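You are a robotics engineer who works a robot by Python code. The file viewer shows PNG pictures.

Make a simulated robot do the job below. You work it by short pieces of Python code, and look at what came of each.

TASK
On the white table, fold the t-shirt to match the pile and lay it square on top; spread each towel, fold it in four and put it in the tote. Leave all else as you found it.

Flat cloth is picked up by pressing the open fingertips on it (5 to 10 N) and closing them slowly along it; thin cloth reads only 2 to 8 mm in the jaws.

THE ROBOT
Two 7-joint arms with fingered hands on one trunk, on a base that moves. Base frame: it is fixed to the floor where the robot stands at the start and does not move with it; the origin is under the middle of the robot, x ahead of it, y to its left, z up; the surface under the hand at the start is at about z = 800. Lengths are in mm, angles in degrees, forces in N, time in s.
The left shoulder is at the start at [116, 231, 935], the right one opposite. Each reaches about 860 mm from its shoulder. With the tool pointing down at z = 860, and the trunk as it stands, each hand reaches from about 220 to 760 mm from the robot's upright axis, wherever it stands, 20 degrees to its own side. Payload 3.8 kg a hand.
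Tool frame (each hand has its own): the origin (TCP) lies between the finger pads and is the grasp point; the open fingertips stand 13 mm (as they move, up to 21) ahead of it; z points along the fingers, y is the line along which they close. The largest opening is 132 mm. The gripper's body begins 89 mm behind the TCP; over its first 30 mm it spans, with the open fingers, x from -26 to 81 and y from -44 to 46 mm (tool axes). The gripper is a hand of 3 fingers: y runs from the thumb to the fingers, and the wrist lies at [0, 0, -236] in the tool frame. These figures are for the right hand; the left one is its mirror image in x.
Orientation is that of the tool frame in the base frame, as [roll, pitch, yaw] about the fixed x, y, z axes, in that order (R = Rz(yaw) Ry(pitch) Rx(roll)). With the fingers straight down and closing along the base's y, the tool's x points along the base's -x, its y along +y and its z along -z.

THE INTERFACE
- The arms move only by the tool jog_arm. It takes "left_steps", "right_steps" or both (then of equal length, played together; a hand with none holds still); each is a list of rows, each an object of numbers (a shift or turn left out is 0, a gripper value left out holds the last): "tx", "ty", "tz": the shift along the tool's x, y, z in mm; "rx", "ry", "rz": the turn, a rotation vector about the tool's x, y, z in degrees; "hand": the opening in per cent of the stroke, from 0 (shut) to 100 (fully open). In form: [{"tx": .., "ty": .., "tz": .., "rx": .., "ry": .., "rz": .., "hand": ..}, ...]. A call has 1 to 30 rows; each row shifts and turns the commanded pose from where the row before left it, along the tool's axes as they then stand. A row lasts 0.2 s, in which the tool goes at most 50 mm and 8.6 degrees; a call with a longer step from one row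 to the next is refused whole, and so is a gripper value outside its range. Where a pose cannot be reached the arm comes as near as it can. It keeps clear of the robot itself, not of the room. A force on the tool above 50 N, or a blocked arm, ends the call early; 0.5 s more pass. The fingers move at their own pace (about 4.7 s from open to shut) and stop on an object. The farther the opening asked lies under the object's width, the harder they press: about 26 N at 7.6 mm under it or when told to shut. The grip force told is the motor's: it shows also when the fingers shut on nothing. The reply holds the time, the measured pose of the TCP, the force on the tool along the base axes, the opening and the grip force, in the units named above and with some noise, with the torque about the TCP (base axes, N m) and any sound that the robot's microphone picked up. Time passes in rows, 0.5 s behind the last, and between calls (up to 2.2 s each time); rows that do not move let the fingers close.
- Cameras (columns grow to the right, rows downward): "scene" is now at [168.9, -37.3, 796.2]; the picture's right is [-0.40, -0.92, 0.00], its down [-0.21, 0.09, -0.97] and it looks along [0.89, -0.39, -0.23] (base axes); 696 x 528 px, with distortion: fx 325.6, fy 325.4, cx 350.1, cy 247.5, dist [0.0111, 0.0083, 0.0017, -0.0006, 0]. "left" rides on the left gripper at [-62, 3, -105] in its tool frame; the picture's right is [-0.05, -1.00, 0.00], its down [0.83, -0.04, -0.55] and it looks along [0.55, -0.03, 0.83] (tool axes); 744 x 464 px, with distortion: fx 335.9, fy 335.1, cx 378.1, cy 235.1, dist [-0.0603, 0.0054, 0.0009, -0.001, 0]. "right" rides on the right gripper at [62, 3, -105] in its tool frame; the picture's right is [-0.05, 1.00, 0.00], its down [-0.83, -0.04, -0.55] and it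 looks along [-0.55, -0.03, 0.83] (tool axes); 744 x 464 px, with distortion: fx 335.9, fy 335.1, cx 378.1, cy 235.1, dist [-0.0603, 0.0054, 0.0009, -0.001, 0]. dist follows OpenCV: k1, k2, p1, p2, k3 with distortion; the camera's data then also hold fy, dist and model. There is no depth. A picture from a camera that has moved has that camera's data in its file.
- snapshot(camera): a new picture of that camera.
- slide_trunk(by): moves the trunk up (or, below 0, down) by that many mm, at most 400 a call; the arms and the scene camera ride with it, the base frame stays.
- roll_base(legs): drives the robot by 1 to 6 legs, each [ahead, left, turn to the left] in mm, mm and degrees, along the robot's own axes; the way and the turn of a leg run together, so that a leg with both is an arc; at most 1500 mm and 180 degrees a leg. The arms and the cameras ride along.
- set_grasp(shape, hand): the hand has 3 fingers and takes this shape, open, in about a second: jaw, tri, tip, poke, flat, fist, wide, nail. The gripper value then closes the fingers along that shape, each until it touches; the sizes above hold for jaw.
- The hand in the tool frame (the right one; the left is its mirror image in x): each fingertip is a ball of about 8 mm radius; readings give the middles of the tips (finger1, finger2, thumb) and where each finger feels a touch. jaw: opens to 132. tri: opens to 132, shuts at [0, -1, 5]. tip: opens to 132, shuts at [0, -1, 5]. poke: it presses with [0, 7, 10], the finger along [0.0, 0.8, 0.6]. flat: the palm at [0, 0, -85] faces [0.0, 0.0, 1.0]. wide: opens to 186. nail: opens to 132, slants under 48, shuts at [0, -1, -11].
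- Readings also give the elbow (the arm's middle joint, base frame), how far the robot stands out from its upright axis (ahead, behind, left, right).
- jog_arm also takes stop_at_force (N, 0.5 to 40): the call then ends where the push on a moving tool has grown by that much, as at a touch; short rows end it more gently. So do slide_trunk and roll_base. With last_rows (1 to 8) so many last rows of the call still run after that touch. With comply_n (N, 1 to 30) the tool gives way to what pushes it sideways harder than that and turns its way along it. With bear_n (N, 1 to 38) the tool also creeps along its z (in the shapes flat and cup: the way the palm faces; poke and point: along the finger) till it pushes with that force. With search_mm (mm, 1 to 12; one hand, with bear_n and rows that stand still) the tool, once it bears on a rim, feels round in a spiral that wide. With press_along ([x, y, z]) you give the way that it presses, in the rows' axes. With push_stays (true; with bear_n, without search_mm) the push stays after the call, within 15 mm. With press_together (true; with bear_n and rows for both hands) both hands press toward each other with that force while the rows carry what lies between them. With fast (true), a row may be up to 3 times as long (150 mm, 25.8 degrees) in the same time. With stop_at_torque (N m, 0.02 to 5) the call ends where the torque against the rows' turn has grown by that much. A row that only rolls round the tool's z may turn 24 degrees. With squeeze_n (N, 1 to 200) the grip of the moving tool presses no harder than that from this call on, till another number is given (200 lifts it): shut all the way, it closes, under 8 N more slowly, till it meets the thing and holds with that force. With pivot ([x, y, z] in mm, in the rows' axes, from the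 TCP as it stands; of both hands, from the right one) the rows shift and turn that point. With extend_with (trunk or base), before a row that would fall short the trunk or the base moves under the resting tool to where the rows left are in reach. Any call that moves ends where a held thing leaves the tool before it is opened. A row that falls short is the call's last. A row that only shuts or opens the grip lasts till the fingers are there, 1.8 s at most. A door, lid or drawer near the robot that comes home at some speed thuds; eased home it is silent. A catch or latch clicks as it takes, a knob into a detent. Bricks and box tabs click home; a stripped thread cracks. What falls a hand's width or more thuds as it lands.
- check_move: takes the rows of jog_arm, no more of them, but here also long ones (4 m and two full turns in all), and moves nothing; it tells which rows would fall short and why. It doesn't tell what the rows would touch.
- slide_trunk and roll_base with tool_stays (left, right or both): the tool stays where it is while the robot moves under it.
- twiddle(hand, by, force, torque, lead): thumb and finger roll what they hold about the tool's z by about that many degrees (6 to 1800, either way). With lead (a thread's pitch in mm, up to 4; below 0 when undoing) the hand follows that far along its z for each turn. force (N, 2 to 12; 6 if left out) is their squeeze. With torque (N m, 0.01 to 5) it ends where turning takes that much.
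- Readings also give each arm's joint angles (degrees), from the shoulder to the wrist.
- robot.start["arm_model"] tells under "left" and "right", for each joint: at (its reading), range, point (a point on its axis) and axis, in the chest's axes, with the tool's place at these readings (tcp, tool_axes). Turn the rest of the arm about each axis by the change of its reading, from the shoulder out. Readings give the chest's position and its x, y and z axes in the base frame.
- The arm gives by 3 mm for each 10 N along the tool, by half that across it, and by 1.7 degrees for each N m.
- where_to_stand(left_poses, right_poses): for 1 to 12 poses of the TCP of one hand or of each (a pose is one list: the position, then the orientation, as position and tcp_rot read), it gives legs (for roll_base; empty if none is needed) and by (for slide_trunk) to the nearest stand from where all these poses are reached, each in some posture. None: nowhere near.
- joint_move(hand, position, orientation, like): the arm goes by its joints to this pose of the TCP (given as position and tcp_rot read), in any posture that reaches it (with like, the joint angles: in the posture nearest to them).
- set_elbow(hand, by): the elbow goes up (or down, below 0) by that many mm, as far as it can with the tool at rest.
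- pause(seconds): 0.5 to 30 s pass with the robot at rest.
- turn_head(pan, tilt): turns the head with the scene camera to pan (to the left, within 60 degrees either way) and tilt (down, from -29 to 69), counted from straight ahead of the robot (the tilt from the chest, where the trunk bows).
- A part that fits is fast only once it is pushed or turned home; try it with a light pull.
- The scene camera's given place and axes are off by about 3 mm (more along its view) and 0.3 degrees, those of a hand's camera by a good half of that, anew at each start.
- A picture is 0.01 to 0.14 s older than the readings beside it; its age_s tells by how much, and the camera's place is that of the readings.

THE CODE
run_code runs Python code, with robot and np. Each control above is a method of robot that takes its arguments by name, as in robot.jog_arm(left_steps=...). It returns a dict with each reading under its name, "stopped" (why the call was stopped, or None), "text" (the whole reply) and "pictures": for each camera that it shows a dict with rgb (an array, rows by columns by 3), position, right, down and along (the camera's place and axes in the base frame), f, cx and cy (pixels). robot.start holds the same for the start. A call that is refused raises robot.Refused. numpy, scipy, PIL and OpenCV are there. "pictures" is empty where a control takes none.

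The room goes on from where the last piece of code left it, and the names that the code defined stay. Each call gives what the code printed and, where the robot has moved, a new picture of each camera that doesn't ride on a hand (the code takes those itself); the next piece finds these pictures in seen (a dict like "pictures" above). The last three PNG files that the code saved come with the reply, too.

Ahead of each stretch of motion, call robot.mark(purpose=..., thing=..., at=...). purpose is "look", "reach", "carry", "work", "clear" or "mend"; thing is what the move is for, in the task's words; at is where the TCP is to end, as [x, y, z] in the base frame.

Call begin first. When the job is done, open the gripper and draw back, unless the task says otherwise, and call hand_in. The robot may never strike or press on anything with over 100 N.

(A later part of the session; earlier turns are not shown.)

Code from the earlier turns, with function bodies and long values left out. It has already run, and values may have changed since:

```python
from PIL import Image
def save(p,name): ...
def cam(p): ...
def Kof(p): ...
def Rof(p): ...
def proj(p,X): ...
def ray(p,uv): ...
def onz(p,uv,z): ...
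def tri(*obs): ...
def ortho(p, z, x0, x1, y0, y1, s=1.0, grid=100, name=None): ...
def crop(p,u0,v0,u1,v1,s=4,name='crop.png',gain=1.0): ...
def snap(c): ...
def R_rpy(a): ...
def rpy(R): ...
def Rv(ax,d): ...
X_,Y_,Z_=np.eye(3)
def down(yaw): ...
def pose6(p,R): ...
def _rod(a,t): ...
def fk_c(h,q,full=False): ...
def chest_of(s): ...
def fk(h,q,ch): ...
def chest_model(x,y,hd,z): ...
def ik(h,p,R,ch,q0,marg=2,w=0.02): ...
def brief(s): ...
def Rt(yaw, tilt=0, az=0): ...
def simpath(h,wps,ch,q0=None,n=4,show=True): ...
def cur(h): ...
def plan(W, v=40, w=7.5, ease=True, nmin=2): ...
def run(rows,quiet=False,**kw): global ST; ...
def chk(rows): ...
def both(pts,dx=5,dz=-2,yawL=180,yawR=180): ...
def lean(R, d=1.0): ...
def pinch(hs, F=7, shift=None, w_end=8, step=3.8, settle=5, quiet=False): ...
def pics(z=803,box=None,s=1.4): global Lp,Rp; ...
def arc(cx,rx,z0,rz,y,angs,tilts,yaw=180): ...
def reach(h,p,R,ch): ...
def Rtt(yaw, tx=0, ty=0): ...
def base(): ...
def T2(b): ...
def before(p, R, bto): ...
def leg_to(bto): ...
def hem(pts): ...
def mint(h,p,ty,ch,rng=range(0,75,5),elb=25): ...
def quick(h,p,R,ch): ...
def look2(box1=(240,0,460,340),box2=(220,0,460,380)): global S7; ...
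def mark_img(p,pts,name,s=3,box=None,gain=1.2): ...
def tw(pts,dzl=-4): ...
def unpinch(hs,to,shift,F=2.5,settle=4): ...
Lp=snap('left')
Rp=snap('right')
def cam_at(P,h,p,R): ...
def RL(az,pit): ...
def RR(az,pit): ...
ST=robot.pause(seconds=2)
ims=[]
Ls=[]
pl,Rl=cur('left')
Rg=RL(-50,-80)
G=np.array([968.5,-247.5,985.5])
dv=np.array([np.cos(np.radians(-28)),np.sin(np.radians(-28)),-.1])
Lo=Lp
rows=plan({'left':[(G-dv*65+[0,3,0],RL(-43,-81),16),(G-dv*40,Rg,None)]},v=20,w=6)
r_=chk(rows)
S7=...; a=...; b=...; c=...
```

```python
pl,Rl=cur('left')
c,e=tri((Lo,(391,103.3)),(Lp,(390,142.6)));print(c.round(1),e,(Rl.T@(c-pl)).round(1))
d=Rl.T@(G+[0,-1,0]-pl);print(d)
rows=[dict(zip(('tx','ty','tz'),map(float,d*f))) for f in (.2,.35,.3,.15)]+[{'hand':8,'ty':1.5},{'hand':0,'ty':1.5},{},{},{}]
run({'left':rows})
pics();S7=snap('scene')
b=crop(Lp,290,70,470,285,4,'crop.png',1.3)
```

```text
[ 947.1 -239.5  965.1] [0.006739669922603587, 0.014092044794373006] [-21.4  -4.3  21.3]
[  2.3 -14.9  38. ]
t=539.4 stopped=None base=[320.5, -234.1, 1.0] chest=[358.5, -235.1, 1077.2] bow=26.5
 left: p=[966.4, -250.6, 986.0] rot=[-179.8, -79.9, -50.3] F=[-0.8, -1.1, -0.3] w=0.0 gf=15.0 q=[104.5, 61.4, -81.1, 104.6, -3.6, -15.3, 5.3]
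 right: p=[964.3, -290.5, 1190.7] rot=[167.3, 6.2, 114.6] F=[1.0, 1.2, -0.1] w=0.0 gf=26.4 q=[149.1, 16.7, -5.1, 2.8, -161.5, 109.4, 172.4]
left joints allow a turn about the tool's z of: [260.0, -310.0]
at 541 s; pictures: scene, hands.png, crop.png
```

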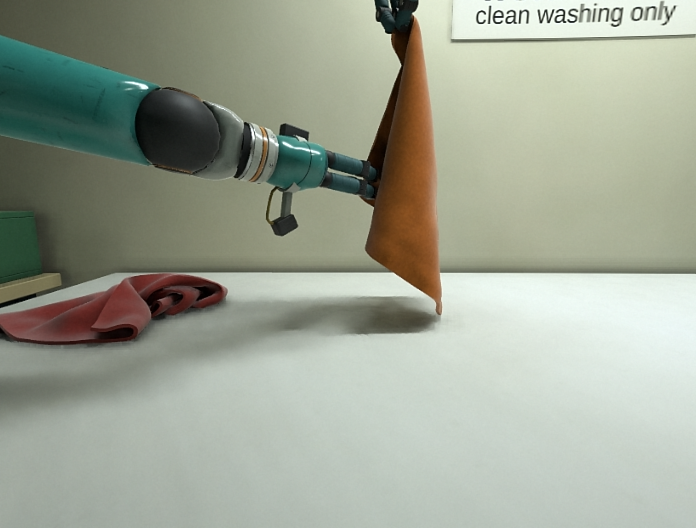

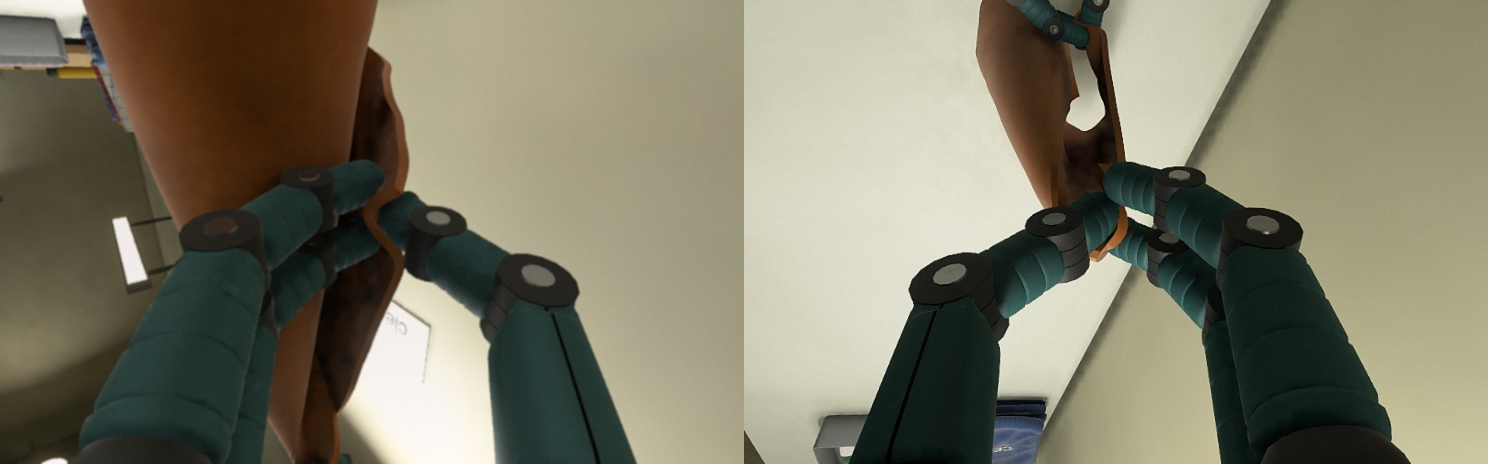

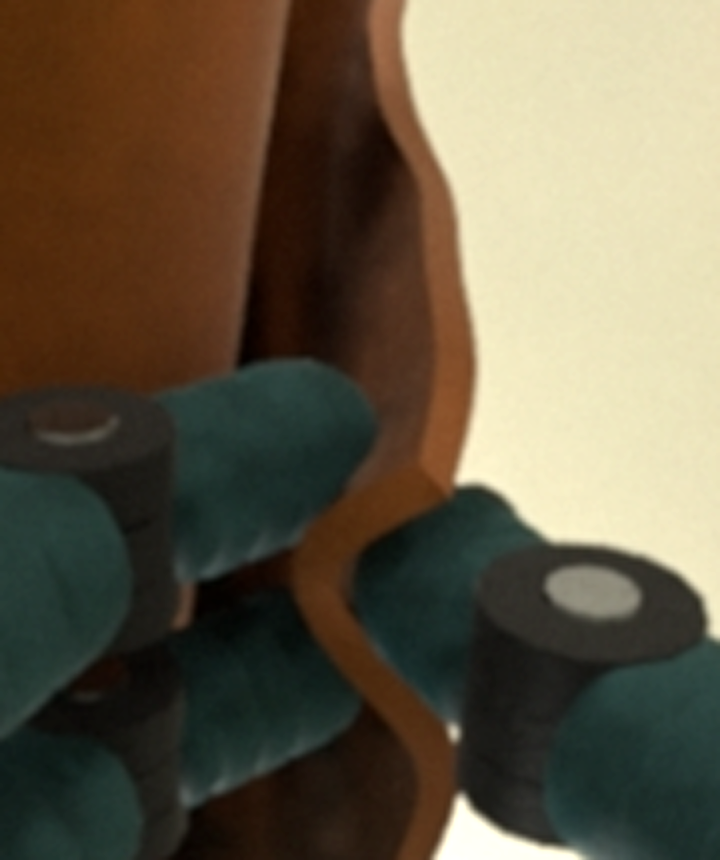

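```python
robot.mark(purpose='work',thing='orange towel',at=[1005,-126,1125])
W={'left':[((955,-215,990),RL(-62,-76),None),((950,-170,1020),RL(-78,-58),None),((970,-138,1075),RL(-86,-35)@Rv(X_,10),None),((1005,-126,1125),Rtt(180,20,-8),None)],
   'right':[((955,-295,1185),Rtt(65,14,2),None),((955,-315,1175),Rtt(110,15,5),None),((975,-342,1155),Rtt(150,17,7),None),((1005,-364,1125),Rtt(180,20,8),None)]}
print([round(np.linalg.norm(np.array(a[0])-b[0])) for a,b in zip(W['left'],W['right'])],[w[1][:,2].round(2) for w in W['left']])
rows=plan(W,v=30,w=7.5)
r_=chk(rows)
if 'every row' in r_['text']:
    run(rows)
    pics();S7=snap('scene')
```

```text
[211, 212, 219, 238] [array([ 0.5, -0.9, -0.2]), array([ 0.2, -0.8, -0.5]), array([ 0.2, -0.6, -0.8]), array([ 0.3, -0.1, -0.9])]
22 rows: right hand would fall short: row 3, 5, 7, 8, 9, 10, 11, 12, 13, 14, 15, 16, 17, 18, 19, 20, 21, 22 (row 3: joint 4 at its end (1 is at the shoulder); short by 5.0 mm and 7.0 degrees; another posture of the arm reaches the last pose; with extend_with the robot looks for a place from which the rows are in reach)
left fingertips at the last pose, as now bent (base frame): [[1003.0, -114.0, 1116.0], [1004.0, -138.0, 1120.0], [1014.0, -125.0, 1122.0]]
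right fingertips at the last pose, as now bent (base frame): [[1004.0, -374.0, 1116.0], [1006.0, -351.0, 1120.0], [1014.0, -363.0, 1123.0]]
at 542 s; pictures: scene
```

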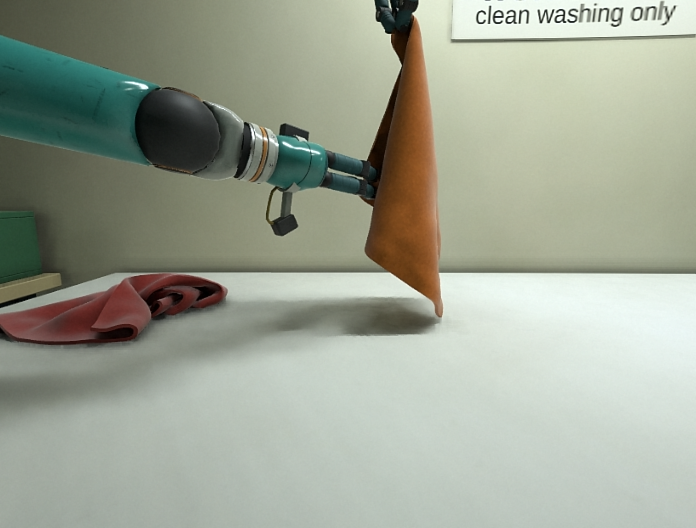

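```python
print([j['range'] for j in robot.start['arm_model']['right']['joints']] if 'joints' in robot.start['arm_model']['right'] else robot.start['arm_model']['right'])
print(ST['right_elbow'] if 'right_elbow' in ST else [k for k in ST if 'elbow' in k])
pr,Rr=cur('right')
tail=[((975,-342,1155),Rtt(150,17,7),None),((1005,-364,1125),Rtt(180,20,8),None)]
V={'a':[((965,-291,1191),Rtt(65,14,0),None),((960,-315,1180),Rtt(110,15,3),None)],
   'b':[((935,-291,1180),Rtt(45,14,0),None),((935,-315,1170),Rtt(100,15,3),None)],
   'c':[((945,-291,1185),Rtt(30,20,0),None),((940,-315,1175),Rtt(100,20,3),None)],
   'd':[((968,-285,1192),Rtt(70,13,-2),None),((968,-295,1188),Rtt(115,13,0),None)],
   'e':[((950,-300,1170),Rtt(28,14,5),None),((945,-315,1165),Rtt(100,15,5),None)],
   'f':[((965,-300,1188),Rtt(50,22,0),None),((960,-315,1175),Rtt(100,24,3),None)]}
for k,v in V.items():
    rows=plan({'right':v+tail},v=30,w=7.5)
    t=robot.check_move(right_steps=rows['right'])['text'];print(k,t.split('right fingertips')[0][:260])
```

```text
{'at': [155.77, 65.82, -82.38, 96.4, 121.18, -103.48, -22.76], 'range': [[-66.0, 170.0], [-23.0, 147.0], [-147.0, 147.0], [2.0, 144.0], [-164.0, 164.0], [-115.0, 115.0], [-172.0, 172.0]], 'point': [[20.0, -173.9, 0.0], [28.4, -231.4, 37.3], [54.6, -283.5, 114.4], [121.3, -380.2, 309.4], [144.4, -307.8, 373.9], [175.4, -126.3, 457.8], [208.6, -126.0, 414.0]], 'axis': [[0.0, -0.9553, 0.2955], [0.9119, -0.1213, -0.3921], [0.2712, -0.5389, 0.7975], [-0.9447, 0.0097, 0.3278], [0.153, 0.8971, 0.4144], [0.7373, -0.3829, 0.5566], [0.6042, 0.0053, -0.7968]], 'slides': [False, False, False, False, False, False, False], 'tcp': [318.2, -125.0, 269.5], 'tool_axes': [[-0.7968, -0.0044, -0.6043], [-0.0067, 1.0, 0.0016], [0.6042, 0.0053, -0.7968]]}
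[654.1, -369.1, 1281.9]
a every row is in reach

b right hand would fall short: row 1, 2, 3, 5, 6, 7, 8, 9, 10, 11, 12, 13, 14, 15, 16, 17, 18, 19, 20, 21, 22 (row 1: joint 4, 5, 7 at its end (1 is at the shoulder); short by 5.0 mm and 2.0 degrees; another posture of the arm reaches the last pose; with extend_
c right hand would fall short: row 1, 2, 4, 6, 8, 10, 11, 12, 13, 14, 15, 16, 17, 18, 19, 20, 21, 22 (row 1: joint 4, 5, 7 at its end (1 is at the shoulder); short by 12.0 mm and 3.0 degrees; another posture of the arm reaches the last pose; with extend_with the
d right hand would fall short: row 2, 4, 6 (row 2: joint 6, 7 at its end (1 is at the shoulder); short by 3.0 mm and 7.0 degrees; another posture of the arm reaches the last pose; with extend_with the robot looks for a place from which the rows are in reach)

e right hand would fall short: row 1, 2, 4, 7, 11, 13, 16, 18, 20, 21, 22, 23 (row 1: joint 4, 5, 7 at its end (1 is at the shoulder); short by 13.0 mm and 2.0 degrees; another posture of the arm reaches the last pose; with extend_with the robot looks for a plac
f right hand would fall short: row 2, 3, 4, 5, 6, 7, 8, 9, 10, 11, 12, 13, 14, 15, 16, 17, 18, 19, 20, 21, 22 (row 2: joint 4, 5 at its end (1 is at the shoulder); short by 4.0 mm and 7.0 degrees; another posture of the arm reaches the last pose; with extend_wit
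at 544 s; pictures: scene
```

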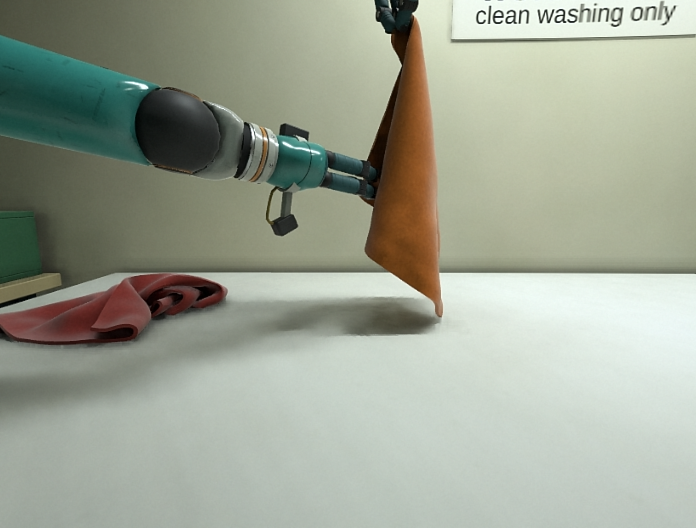

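```python
W={'left':[((960,-222,992),RL(-60,-77),None),((955,-175,1022),RL(-78,-58),None),((970,-138,1075),RL(-86,-35)@Rv(X_,10),None),((1005,-126,1125),Rtt(180,20,-8),None)],
   'right':V['a']+tail}
rows=plan(W,v=30,w=7.5)
r_=chk(rows)
if 'every row' in r_['text']:
    run({h:r[:11] for h,r in rows.items()})
    if not ST['stopped'] and ST['right_joints'][3]>15 if 'right_joints' in ST else False:
        run({h:r[11:] for h,r in rows.items()})
    pics();S7=snap('scene')
print([k for k in ST if 'right' in k])
```

```text
22 rows: every row is in reach
left fingertips at the last pose, as now bent (base frame): [[1003.0, -114.0, 1115.0], [1003.0, -138.0, 1120.0], [1014.0, -126.0, 1122.0]]
right fingertips at the last pose, as now bent (base frame): [[1004.0, -374.0, 1116.0], [1006.0, -350.0, 1120.0], [1014.0, -363.0, 1124.0]]
t=546.5 stopped=None base=[320.5, -234.1, 1.0] chest=[358.7, -235.1, 1076.6] bow=26.5
 left: p=[955.4, -181.8, 1014.7] rot=[-179.0, -61.4, -75.8] F=[-0.3, -1.3, 0.0] w=0.0 gf=25.7 q=[129.1, 66.1, -104.7, 83.5, -8.8, 37.4, 15.9]
 right: p=[961.1, -309.8, 1182.1] rot=[-179.5, 15.0, -168.2] F=[1.1, 1.3, -0.1] w=0.0 gf=26.4 q=[136.7, 32.1, -43.3, 38.9, -112.3, 115.9, 113.7]
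left joints allow a turn about the tool's z of: [220.0, -190.0] | right joints allow a turn about the tool's z of: [50.0, -280.0]
['right_position', 'right_tcp_rot', 'right_ft_force', 'right_ft_torque', 'right_grip_width', 'right_finger_force', 'right_shape', 'right_fingertips', 'right_joint angles', 'right_elbow', "right joints allow a turn about the tool's z of"]
at 548 s; pictures: scene, hands.png
```

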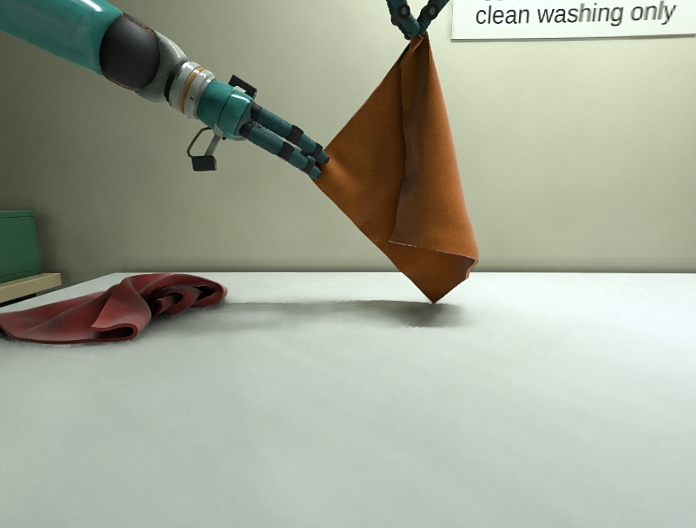

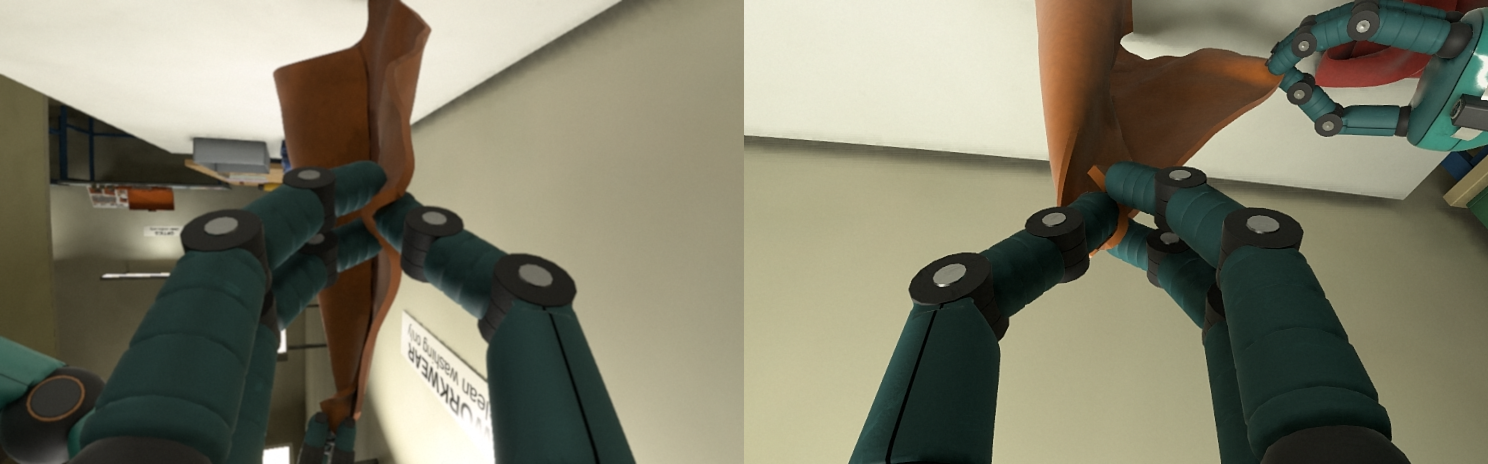

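```python
W={'left':[((970,-138,1075),RL(-86,-35)@Rv(X_,10),None),((1005,-126,1125),Rtt(180,20,-8),None)],'right':tail}
rows=plan(W,v=30,w=7.5)
r_=chk(rows)
if 'every row' in r_['text']:
    run(rows)
    pics();S7=snap('scene')
```

```text
12 rows: every row is in reach
left fingertips at the last pose, as now bent (base frame): [[1003.0, -116.0, 1116.0], [1004.0, -140.0, 1120.0], [1014.0, -127.0, 1123.0]]
right fingertips at the last pose, as now bent (base frame): [[1003.0, -375.0, 1116.0], [1006.0, -351.0, 1121.0], [1013.0, -364.0, 1124.0]]
t=554.2 stopped=None base=[320.5, -234.1, 1.0] chest=[358.8, -234.9, 1076.5] bow=26.5
 left: p=[1005.4, -126.9, 1124.9] rot=[-159.9, -7.8, -90.1] F=[-0.4, -0.8, -0.6] w=0.0 gf=26.0 q=[153.4, 41.1, -118.8, 48.0, -46.4, 76.0, 30.2]
 right: p=[1006.1, -364.2, 1124.3] rot=[-159.7, 7.7, -89.8] F=[1.2, 1.7, 0.5] w=0.0 gf=25.8 q=[129.8, 47.7, -59.6, 54.3, -94.9, 98.1, 38.8]
left joints allow a turn about the tool's z of: [200.0, -150.0] | right joints allow a turn about the tool's z of: [130.0, -210.0]
at 556 s; pictures: scene, hands.png
```

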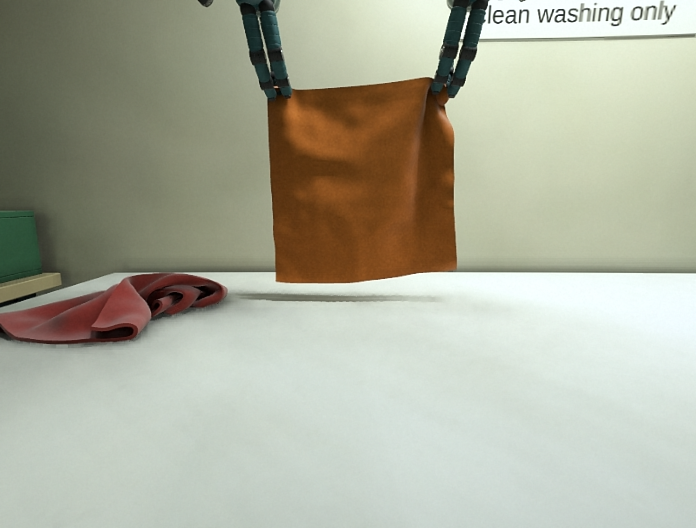

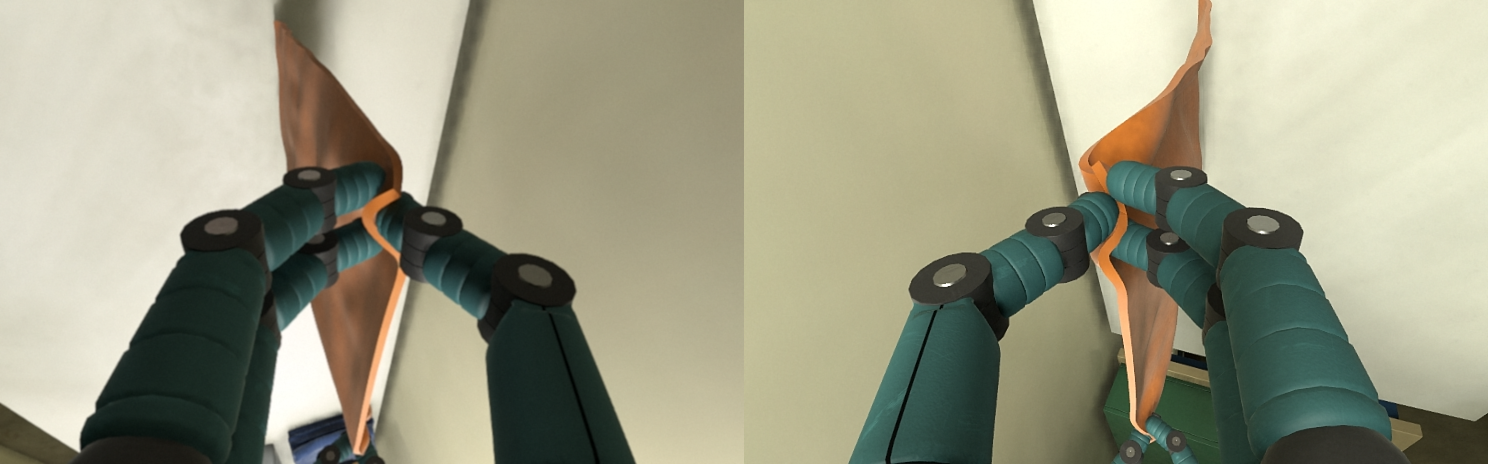

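```python
robot.mark(purpose='work',thing='orange towel',at=[733,-366,828])
P=[(1006,1090,12),(966,1062,12),(906,1023,12),(848,969,10),(789,905,6),(751,855,3),(733,828,0)]
W={'left':[((x,-124,z),Rtt(180,20,-6),None) for x,z,d in P],'right':[((x,-366,z-d),Rtt(180,20,-2),None) for x,z,d in P]}
rows=plan(W,v=26,w=7)
r_=chk(rows)
if 'every row' in r_['text']:
    run(rows)
    pics(804.5,(660,1090,-460,-20),1.6);S7=snap('scene')
```

```text
18 rows: every row is in reach
left fingertips at the last pose, as now bent (base frame): [[730.0, -113.0, 820.0], [730.0, -137.0, 824.0], [739.0, -125.0, 827.0]]
right fingertips at the last pose, as now bent (base frame): [[729.0, -376.0, 822.0], [733.0, -352.0, 824.0], [740.0, -364.0, 829.0]]
t=560.9 stopped=None base=[320.5, -234.1, 1.0] chest=[359.0, -235.4, 1075.9] bow=26.6
 left: p=[731.7, -125.0, 829.2] rot=[-160.3, -6.0, -89.9] F=[-0.5, -0.4, -0.4] w=0.0 gf=26.1 q=[140.1, 60.1, -119.1, 138.6, -114.8, 53.7, 114.7]
 right: p=[732.0, -364.0, 829.0] rot=[-160.1, -1.9, -90.2] F=[0.8, 1.0, 0.6] w=0.0 gf=26.5 q=[98.3, 63.1, -71.0, 140.0, -114.6, 93.3, 99.9]
left joints allow a turn about the tool's z of: [310.0, -60.0] | right joints allow a turn about the tool's z of: [80.0, -280.0]
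at 563 s; pictures: scene, hands.png, oL.png, oR.png
```

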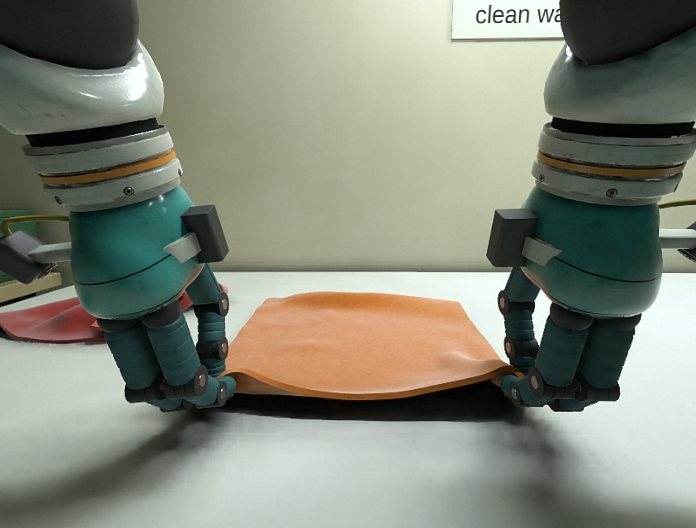

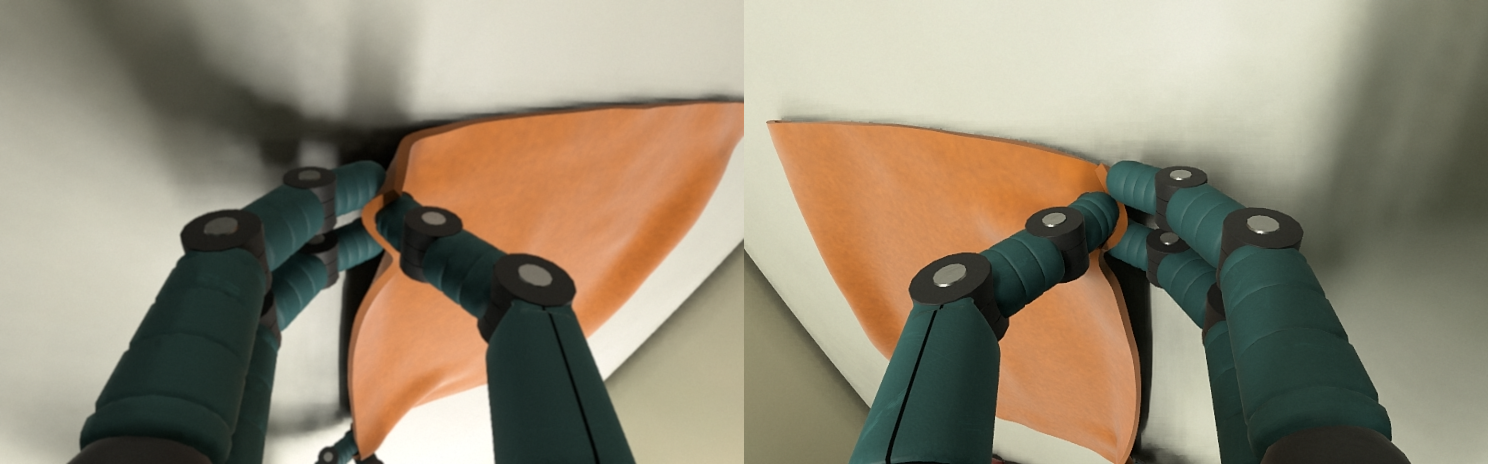

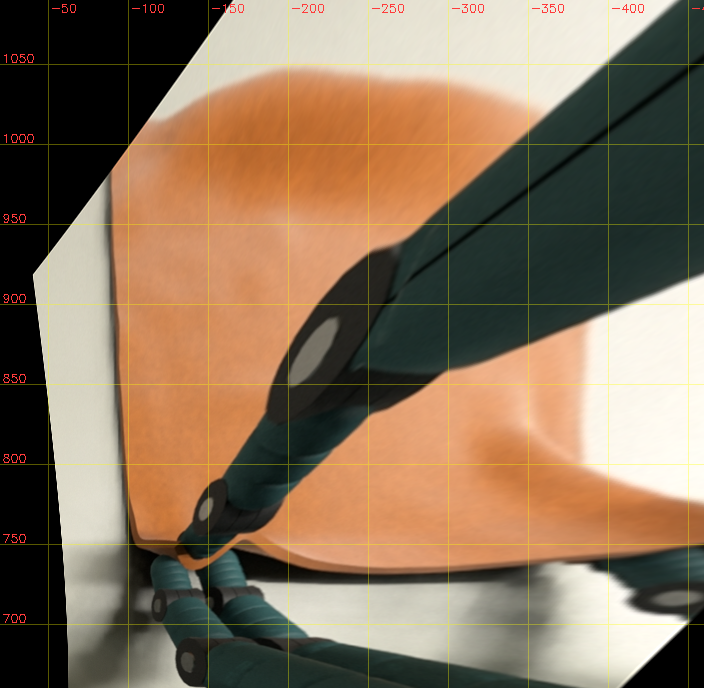

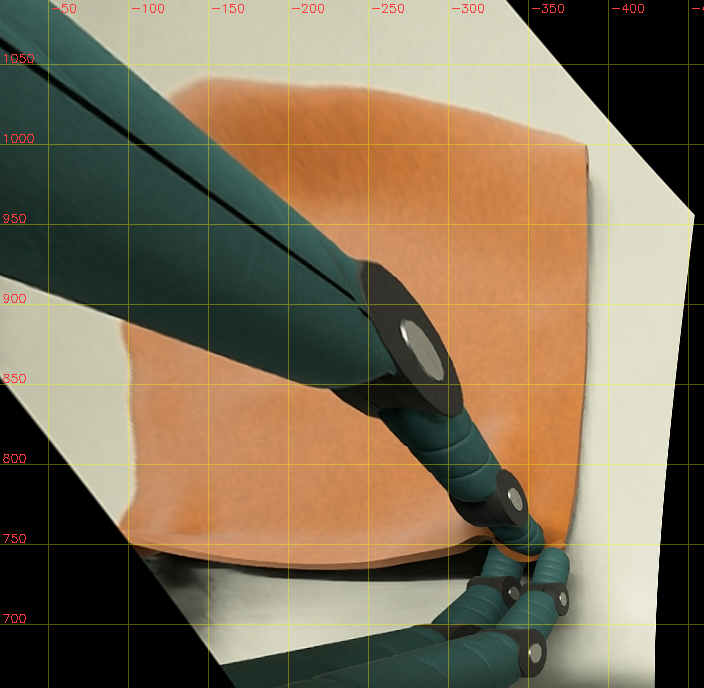

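```python
a=crop(S7,245,275,485,335,7,None,1.0);b=crop(Rp,10,105,150,225,6,None,1.0);c=crop(Lp,604,85,744,205,6,None,1.0)
Image.fromarray(np.vstack([a,np.hstack([b,c])])).save('crop.png')
print(tri((S7,(459,302)),(Rp,(24,122))))
print(onz(S7,[(267,299),(459,302)],804.5))
```

```text
(array([ 982. , -387.8,  813.1]), [1.7238781673967951, 4.6010355140653445])
[[1027.9  -84.7  804.5]
 [1017.5 -398.5  804.5]]
at 563 s; pictures: crop.png
```

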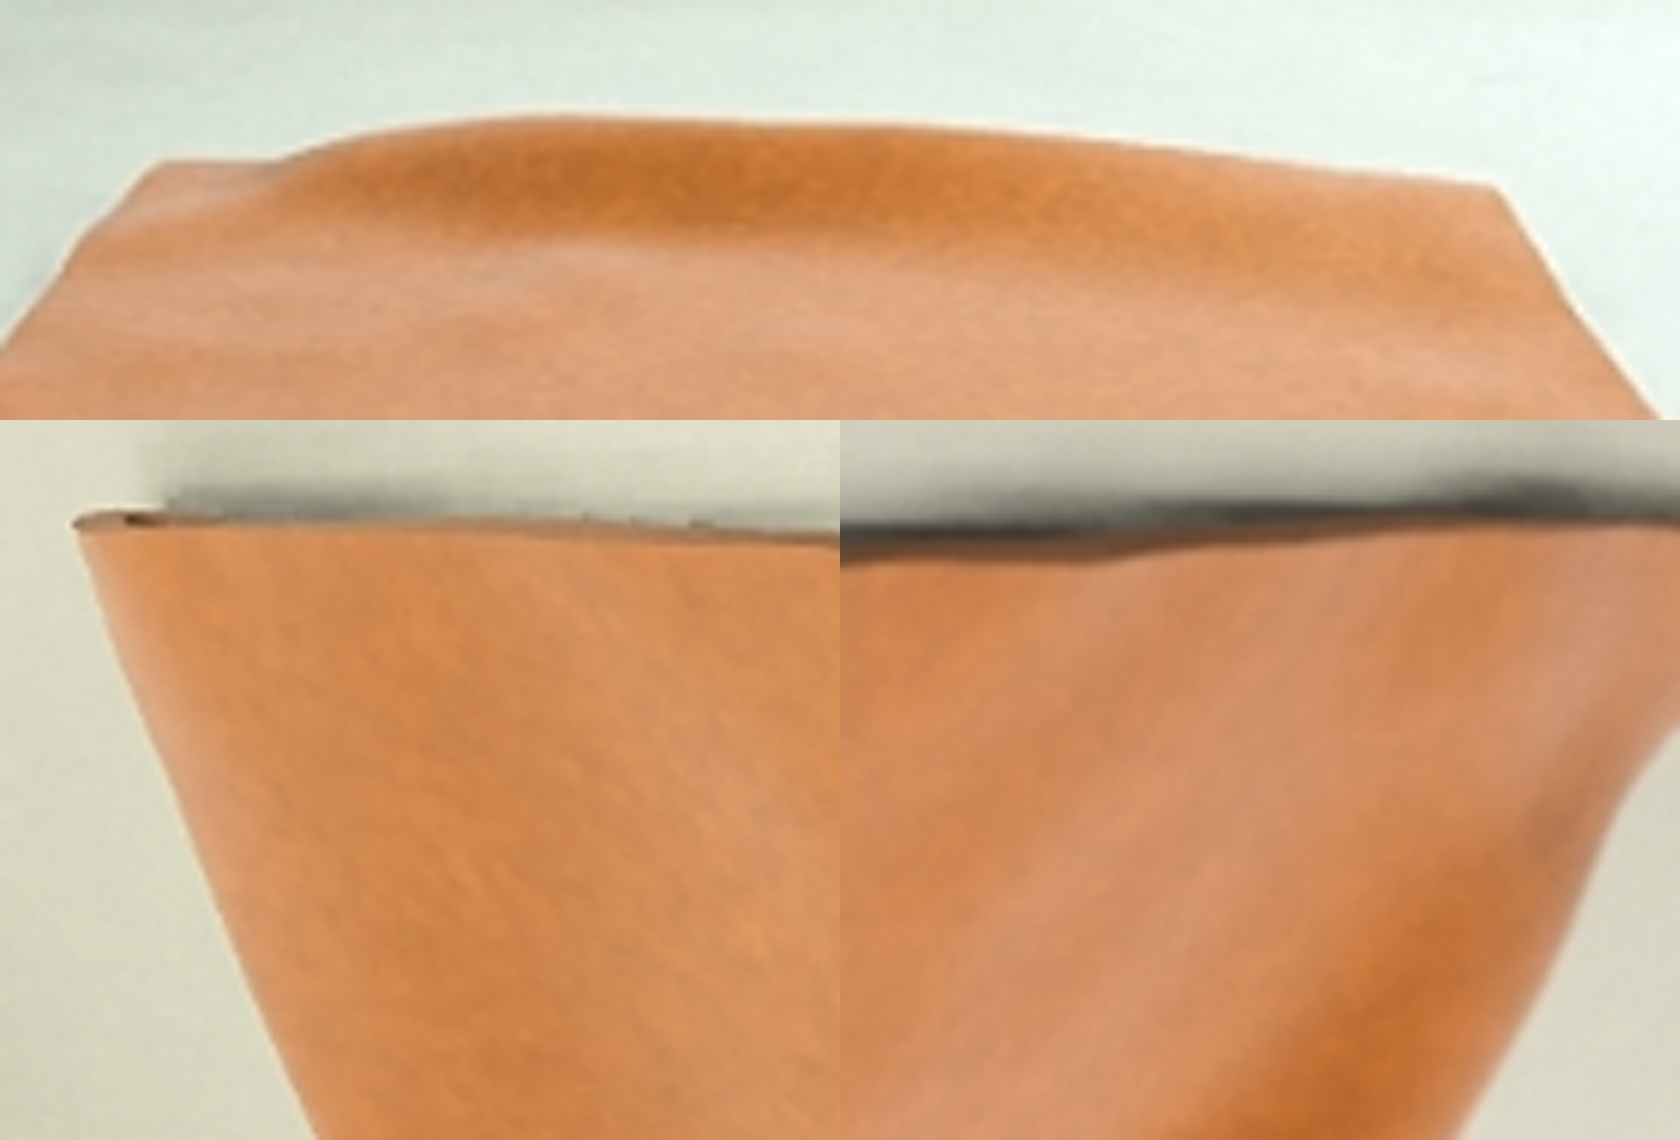

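```python
robot.mark(purpose='work',thing='orange towel',at=[652,-365,829])
ST=robot.roll_base(legs=[[-80,0,0]]);brief(ST)
pics(804.5,(580,1010,-460,-20),1.6);S7=snap('scene')
```

```text
t=565.1 stopped=None base=[239.6, -238.2, 1.2] chest=[278.3, -236.8, 1075.9] bow=26.6
 left: p=[651.8, -127.3, 829.6] rot=[-160.3, -6.0, -89.9] F=[-0.5, -0.7, 0.0] w=0.0 gf=26.5 q=[140.2, 60.2, -119.0, 138.6, -114.6, 53.7, 114.6]
 right: p=[651.1, -366.8, 829.9] rot=[-160.1, -1.9, -90.3] F=[1.3, 0.9, 0.4] w=0.0 gf=26.2 q=[98.4, 63.2, -70.9, 140.0, -114.5, 93.4, 99.9]
at 567 s; pictures: scene, hands.png, oL.png, oR.png
```

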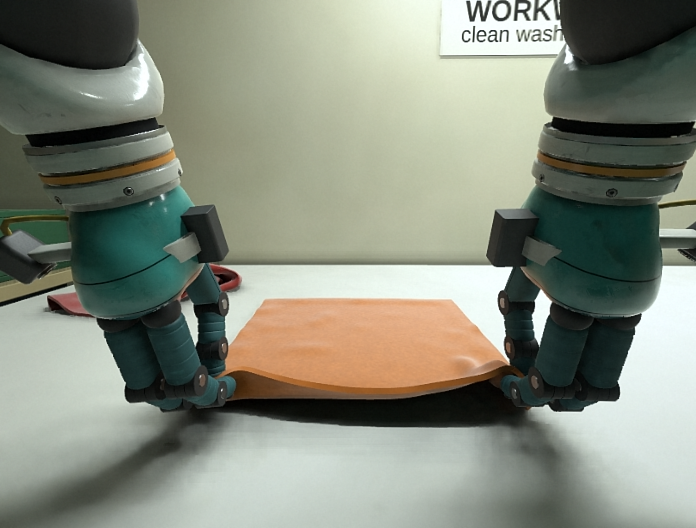

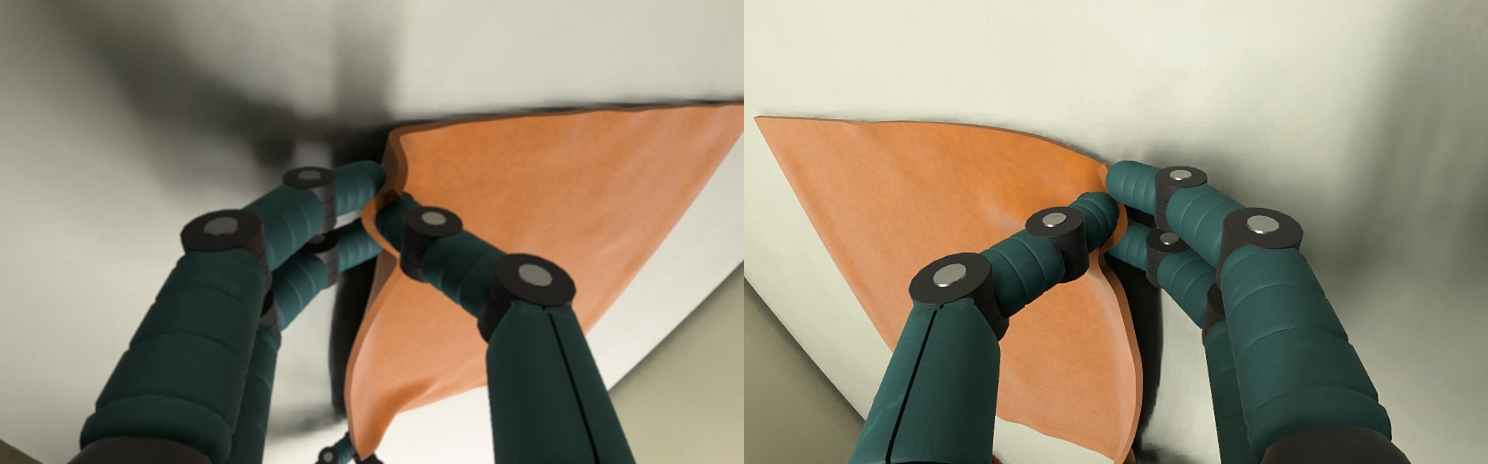

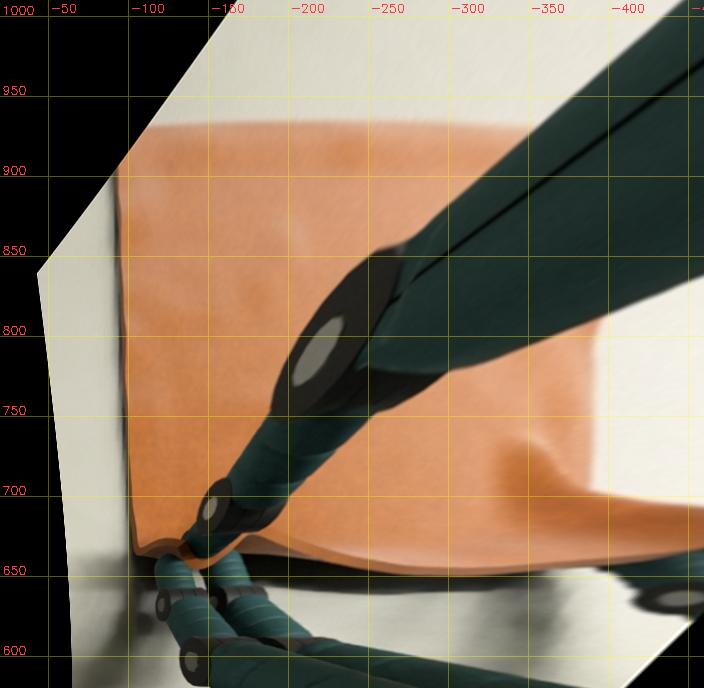

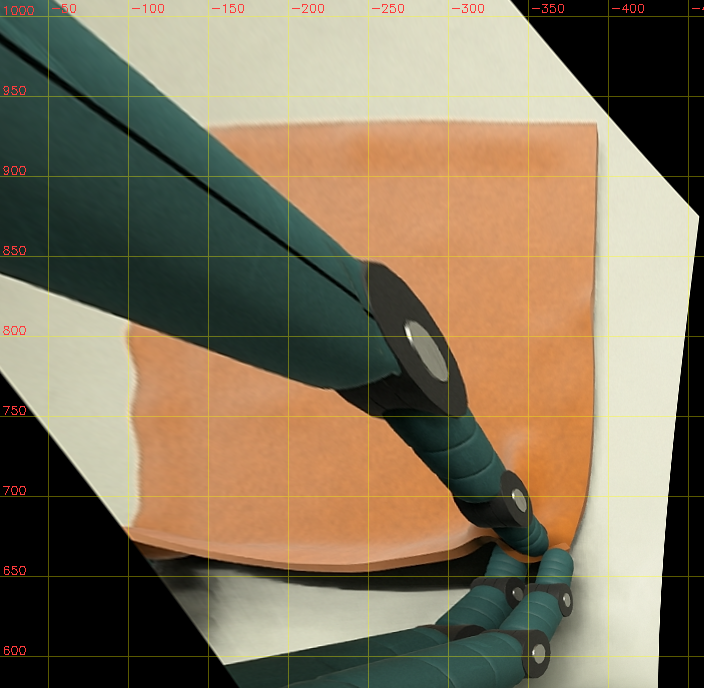

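```python
robot.mark(purpose='work',thing='orange towel',at=[905,-366,826])
P=[(668,858,18,0),(710,892,14,1),(771,903,8,2),(837,878,3,3),(885,845,0,4),(904,826,0,4)]
W={'left':[((x-1,-126+d,z),Rtt(180,t,-4),None) for x,z,t,d in P],'right':[((x+1,-367+d/4,z),Rtt(180,t,-2),None) for x,z,t,d in P]}
rows=plan(W,v=24,w=7)
r_=chk(rows)
if 'every row' in r_['text']:
    run(rows)
    pics(806,(720,1020,-450,-30),2);S7=snap('scene')
```

```text
14 rows: every row is in reach
left fingertips at the last pose, as now bent (base frame): [[899.0, -110.0, 818.0], [900.0, -134.0, 821.0], [910.0, -122.0, 821.0]]
right fingertips at the last pose, as now bent (base frame): [[901.0, -378.0, 820.0], [905.0, -354.0, 820.0], [913.0, -366.0, 823.0]]
t=571.8 stopped=None base=[239.2, -238.2, 1.2] chest=[278.6, -236.8, 1075.6] bow=26.6
 left: p=[903.0, -122.3, 825.6] rot=[-179.9, -3.9, -90.0] F=[-0.5, -0.6, 0.5] w=0.0 gf=25.6 q=[122.3, 35.4, -105.7, 47.4, -59.7, 73.6, 31.1]
 right: p=[905.2, -365.7, 825.8] rot=[-179.7, -2.0, -89.8] F=[0.6, 1.6, 1.2] w=0.0 gf=26.3 q=[108.2, 37.3, -69.5, 50.4, -96.1, 91.1, 37.1]
left joints allow a turn about the tool's z of: [200.0, -150.0] | right joints allow a turn about the tool's z of: [130.0, -210.0]
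at 574 s; pictures: scene, hands.png, oL.png, oR.png
```

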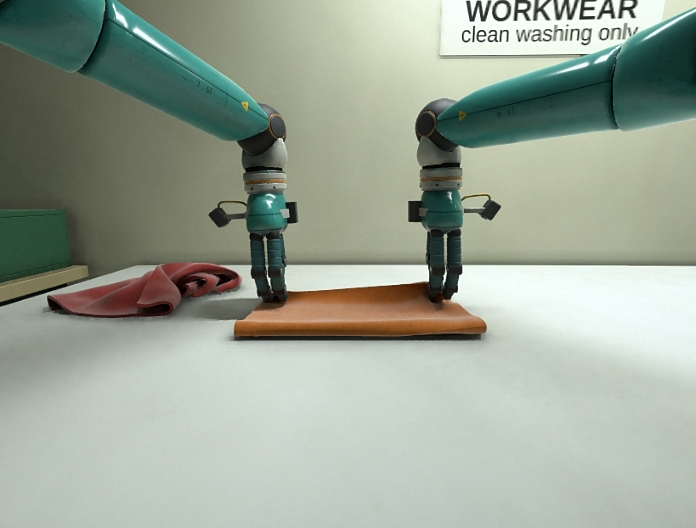

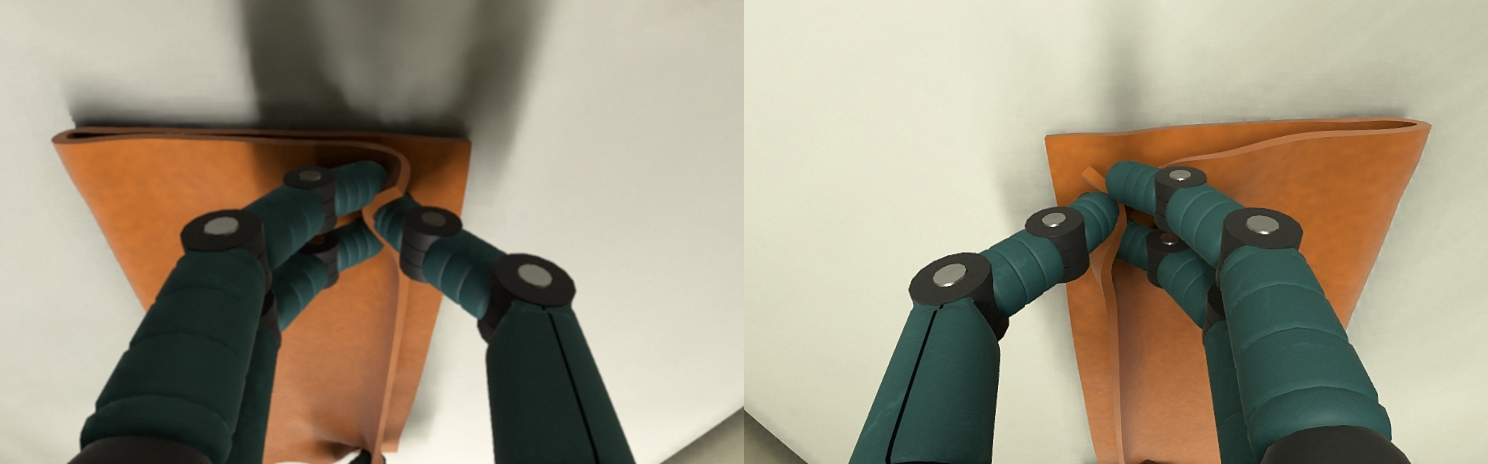

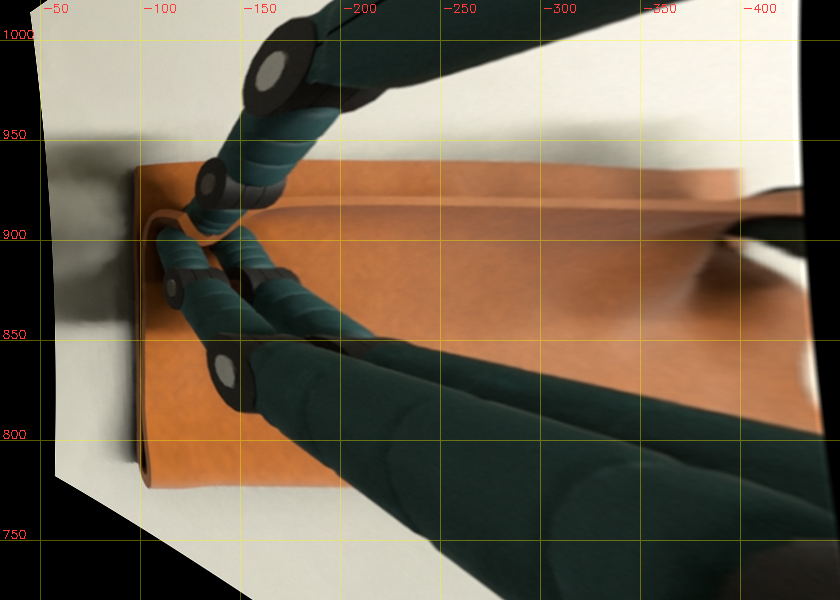

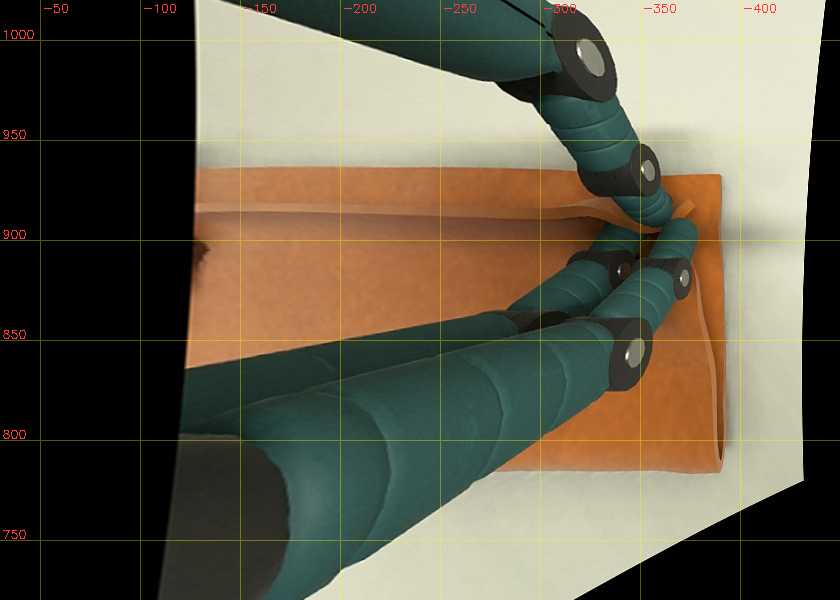

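```python
robot.mark(purpose='clear',thing='orange towel',at=[830,30,970])
rel=[{'hand':8,'ty':-3,'tz':1},{'hand':13,'ty':-3.3,'tz':1},{'hand':18,'ty':-3.3},{'hand':22,'ty':-3},{'ty':-7},{'ty':-5,'tz':-4}]
run({'left':rel,'right':[dict(r) for r in rel]},quiet=True)
pl,Rl=cur('left');pr,Rr=cur('right')
W={'left':[(pl+[-2,2,25],Rl,None),((895,-75,915),Rtt(178,4,-8),None),((830,30,970),Rtt(170,8,-12),None)],
   'right':[(pr+[-2,0,25],Rr,None),((895,-318,885),Rtt(145,0,2),36),((856,-245,905),lean(Rt(90),.7),None)]}
rows=plan(W,v=35,w=8)
r_=chk(rows)
if 'every row' in r_['text']:
    run(rows)
    pics(808,(720,1020,-450,-30),2);S7=snap('scene')
```

```text
14 rows: every row is in reach
left fingertips at the last pose, as now bent (base frame): [[810.0, 43.0, 959.0], [807.0, 20.0, 964.0], [854.0, 25.0, 971.0]]
right fingertips at the last pose, as now bent (base frame): [[845.0, -221.0, 900.0], [869.0, -222.0, 900.0], [857.0, -268.0, 901.0]]
t=579.7 stopped=None base=[239.2, -238.2, 1.2] chest=[278.2, -236.8, 1077.7] bow=26.4
 left: p=[830.7, 29.6, 970.4] rot=[-170.3, -10.6, -100.1] F=[-0.5, -0.5, -0.6] w=29.3 gf=0.0 q=[134.3, 76.2, -102.6, 84.9, -61.4, 73.2, 21.4]
 right: p=[857.0, -244.0, 905.1] rot=[179.6, -0.4, 179.6] F=[0.8, 1.6, 0.2] w=47.2 gf=0.0 q=[116.2, 29.2, -66.1, 54.7, -92.9, 98.1, 142.0]
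left joints allow a turn about the tool's z of: [190.0, -160.0] | right joints allow a turn about the tool's z of: [30.0, -310.0]
at 580 s; pictures: scene, hands.png, oL.png, oR.png
```

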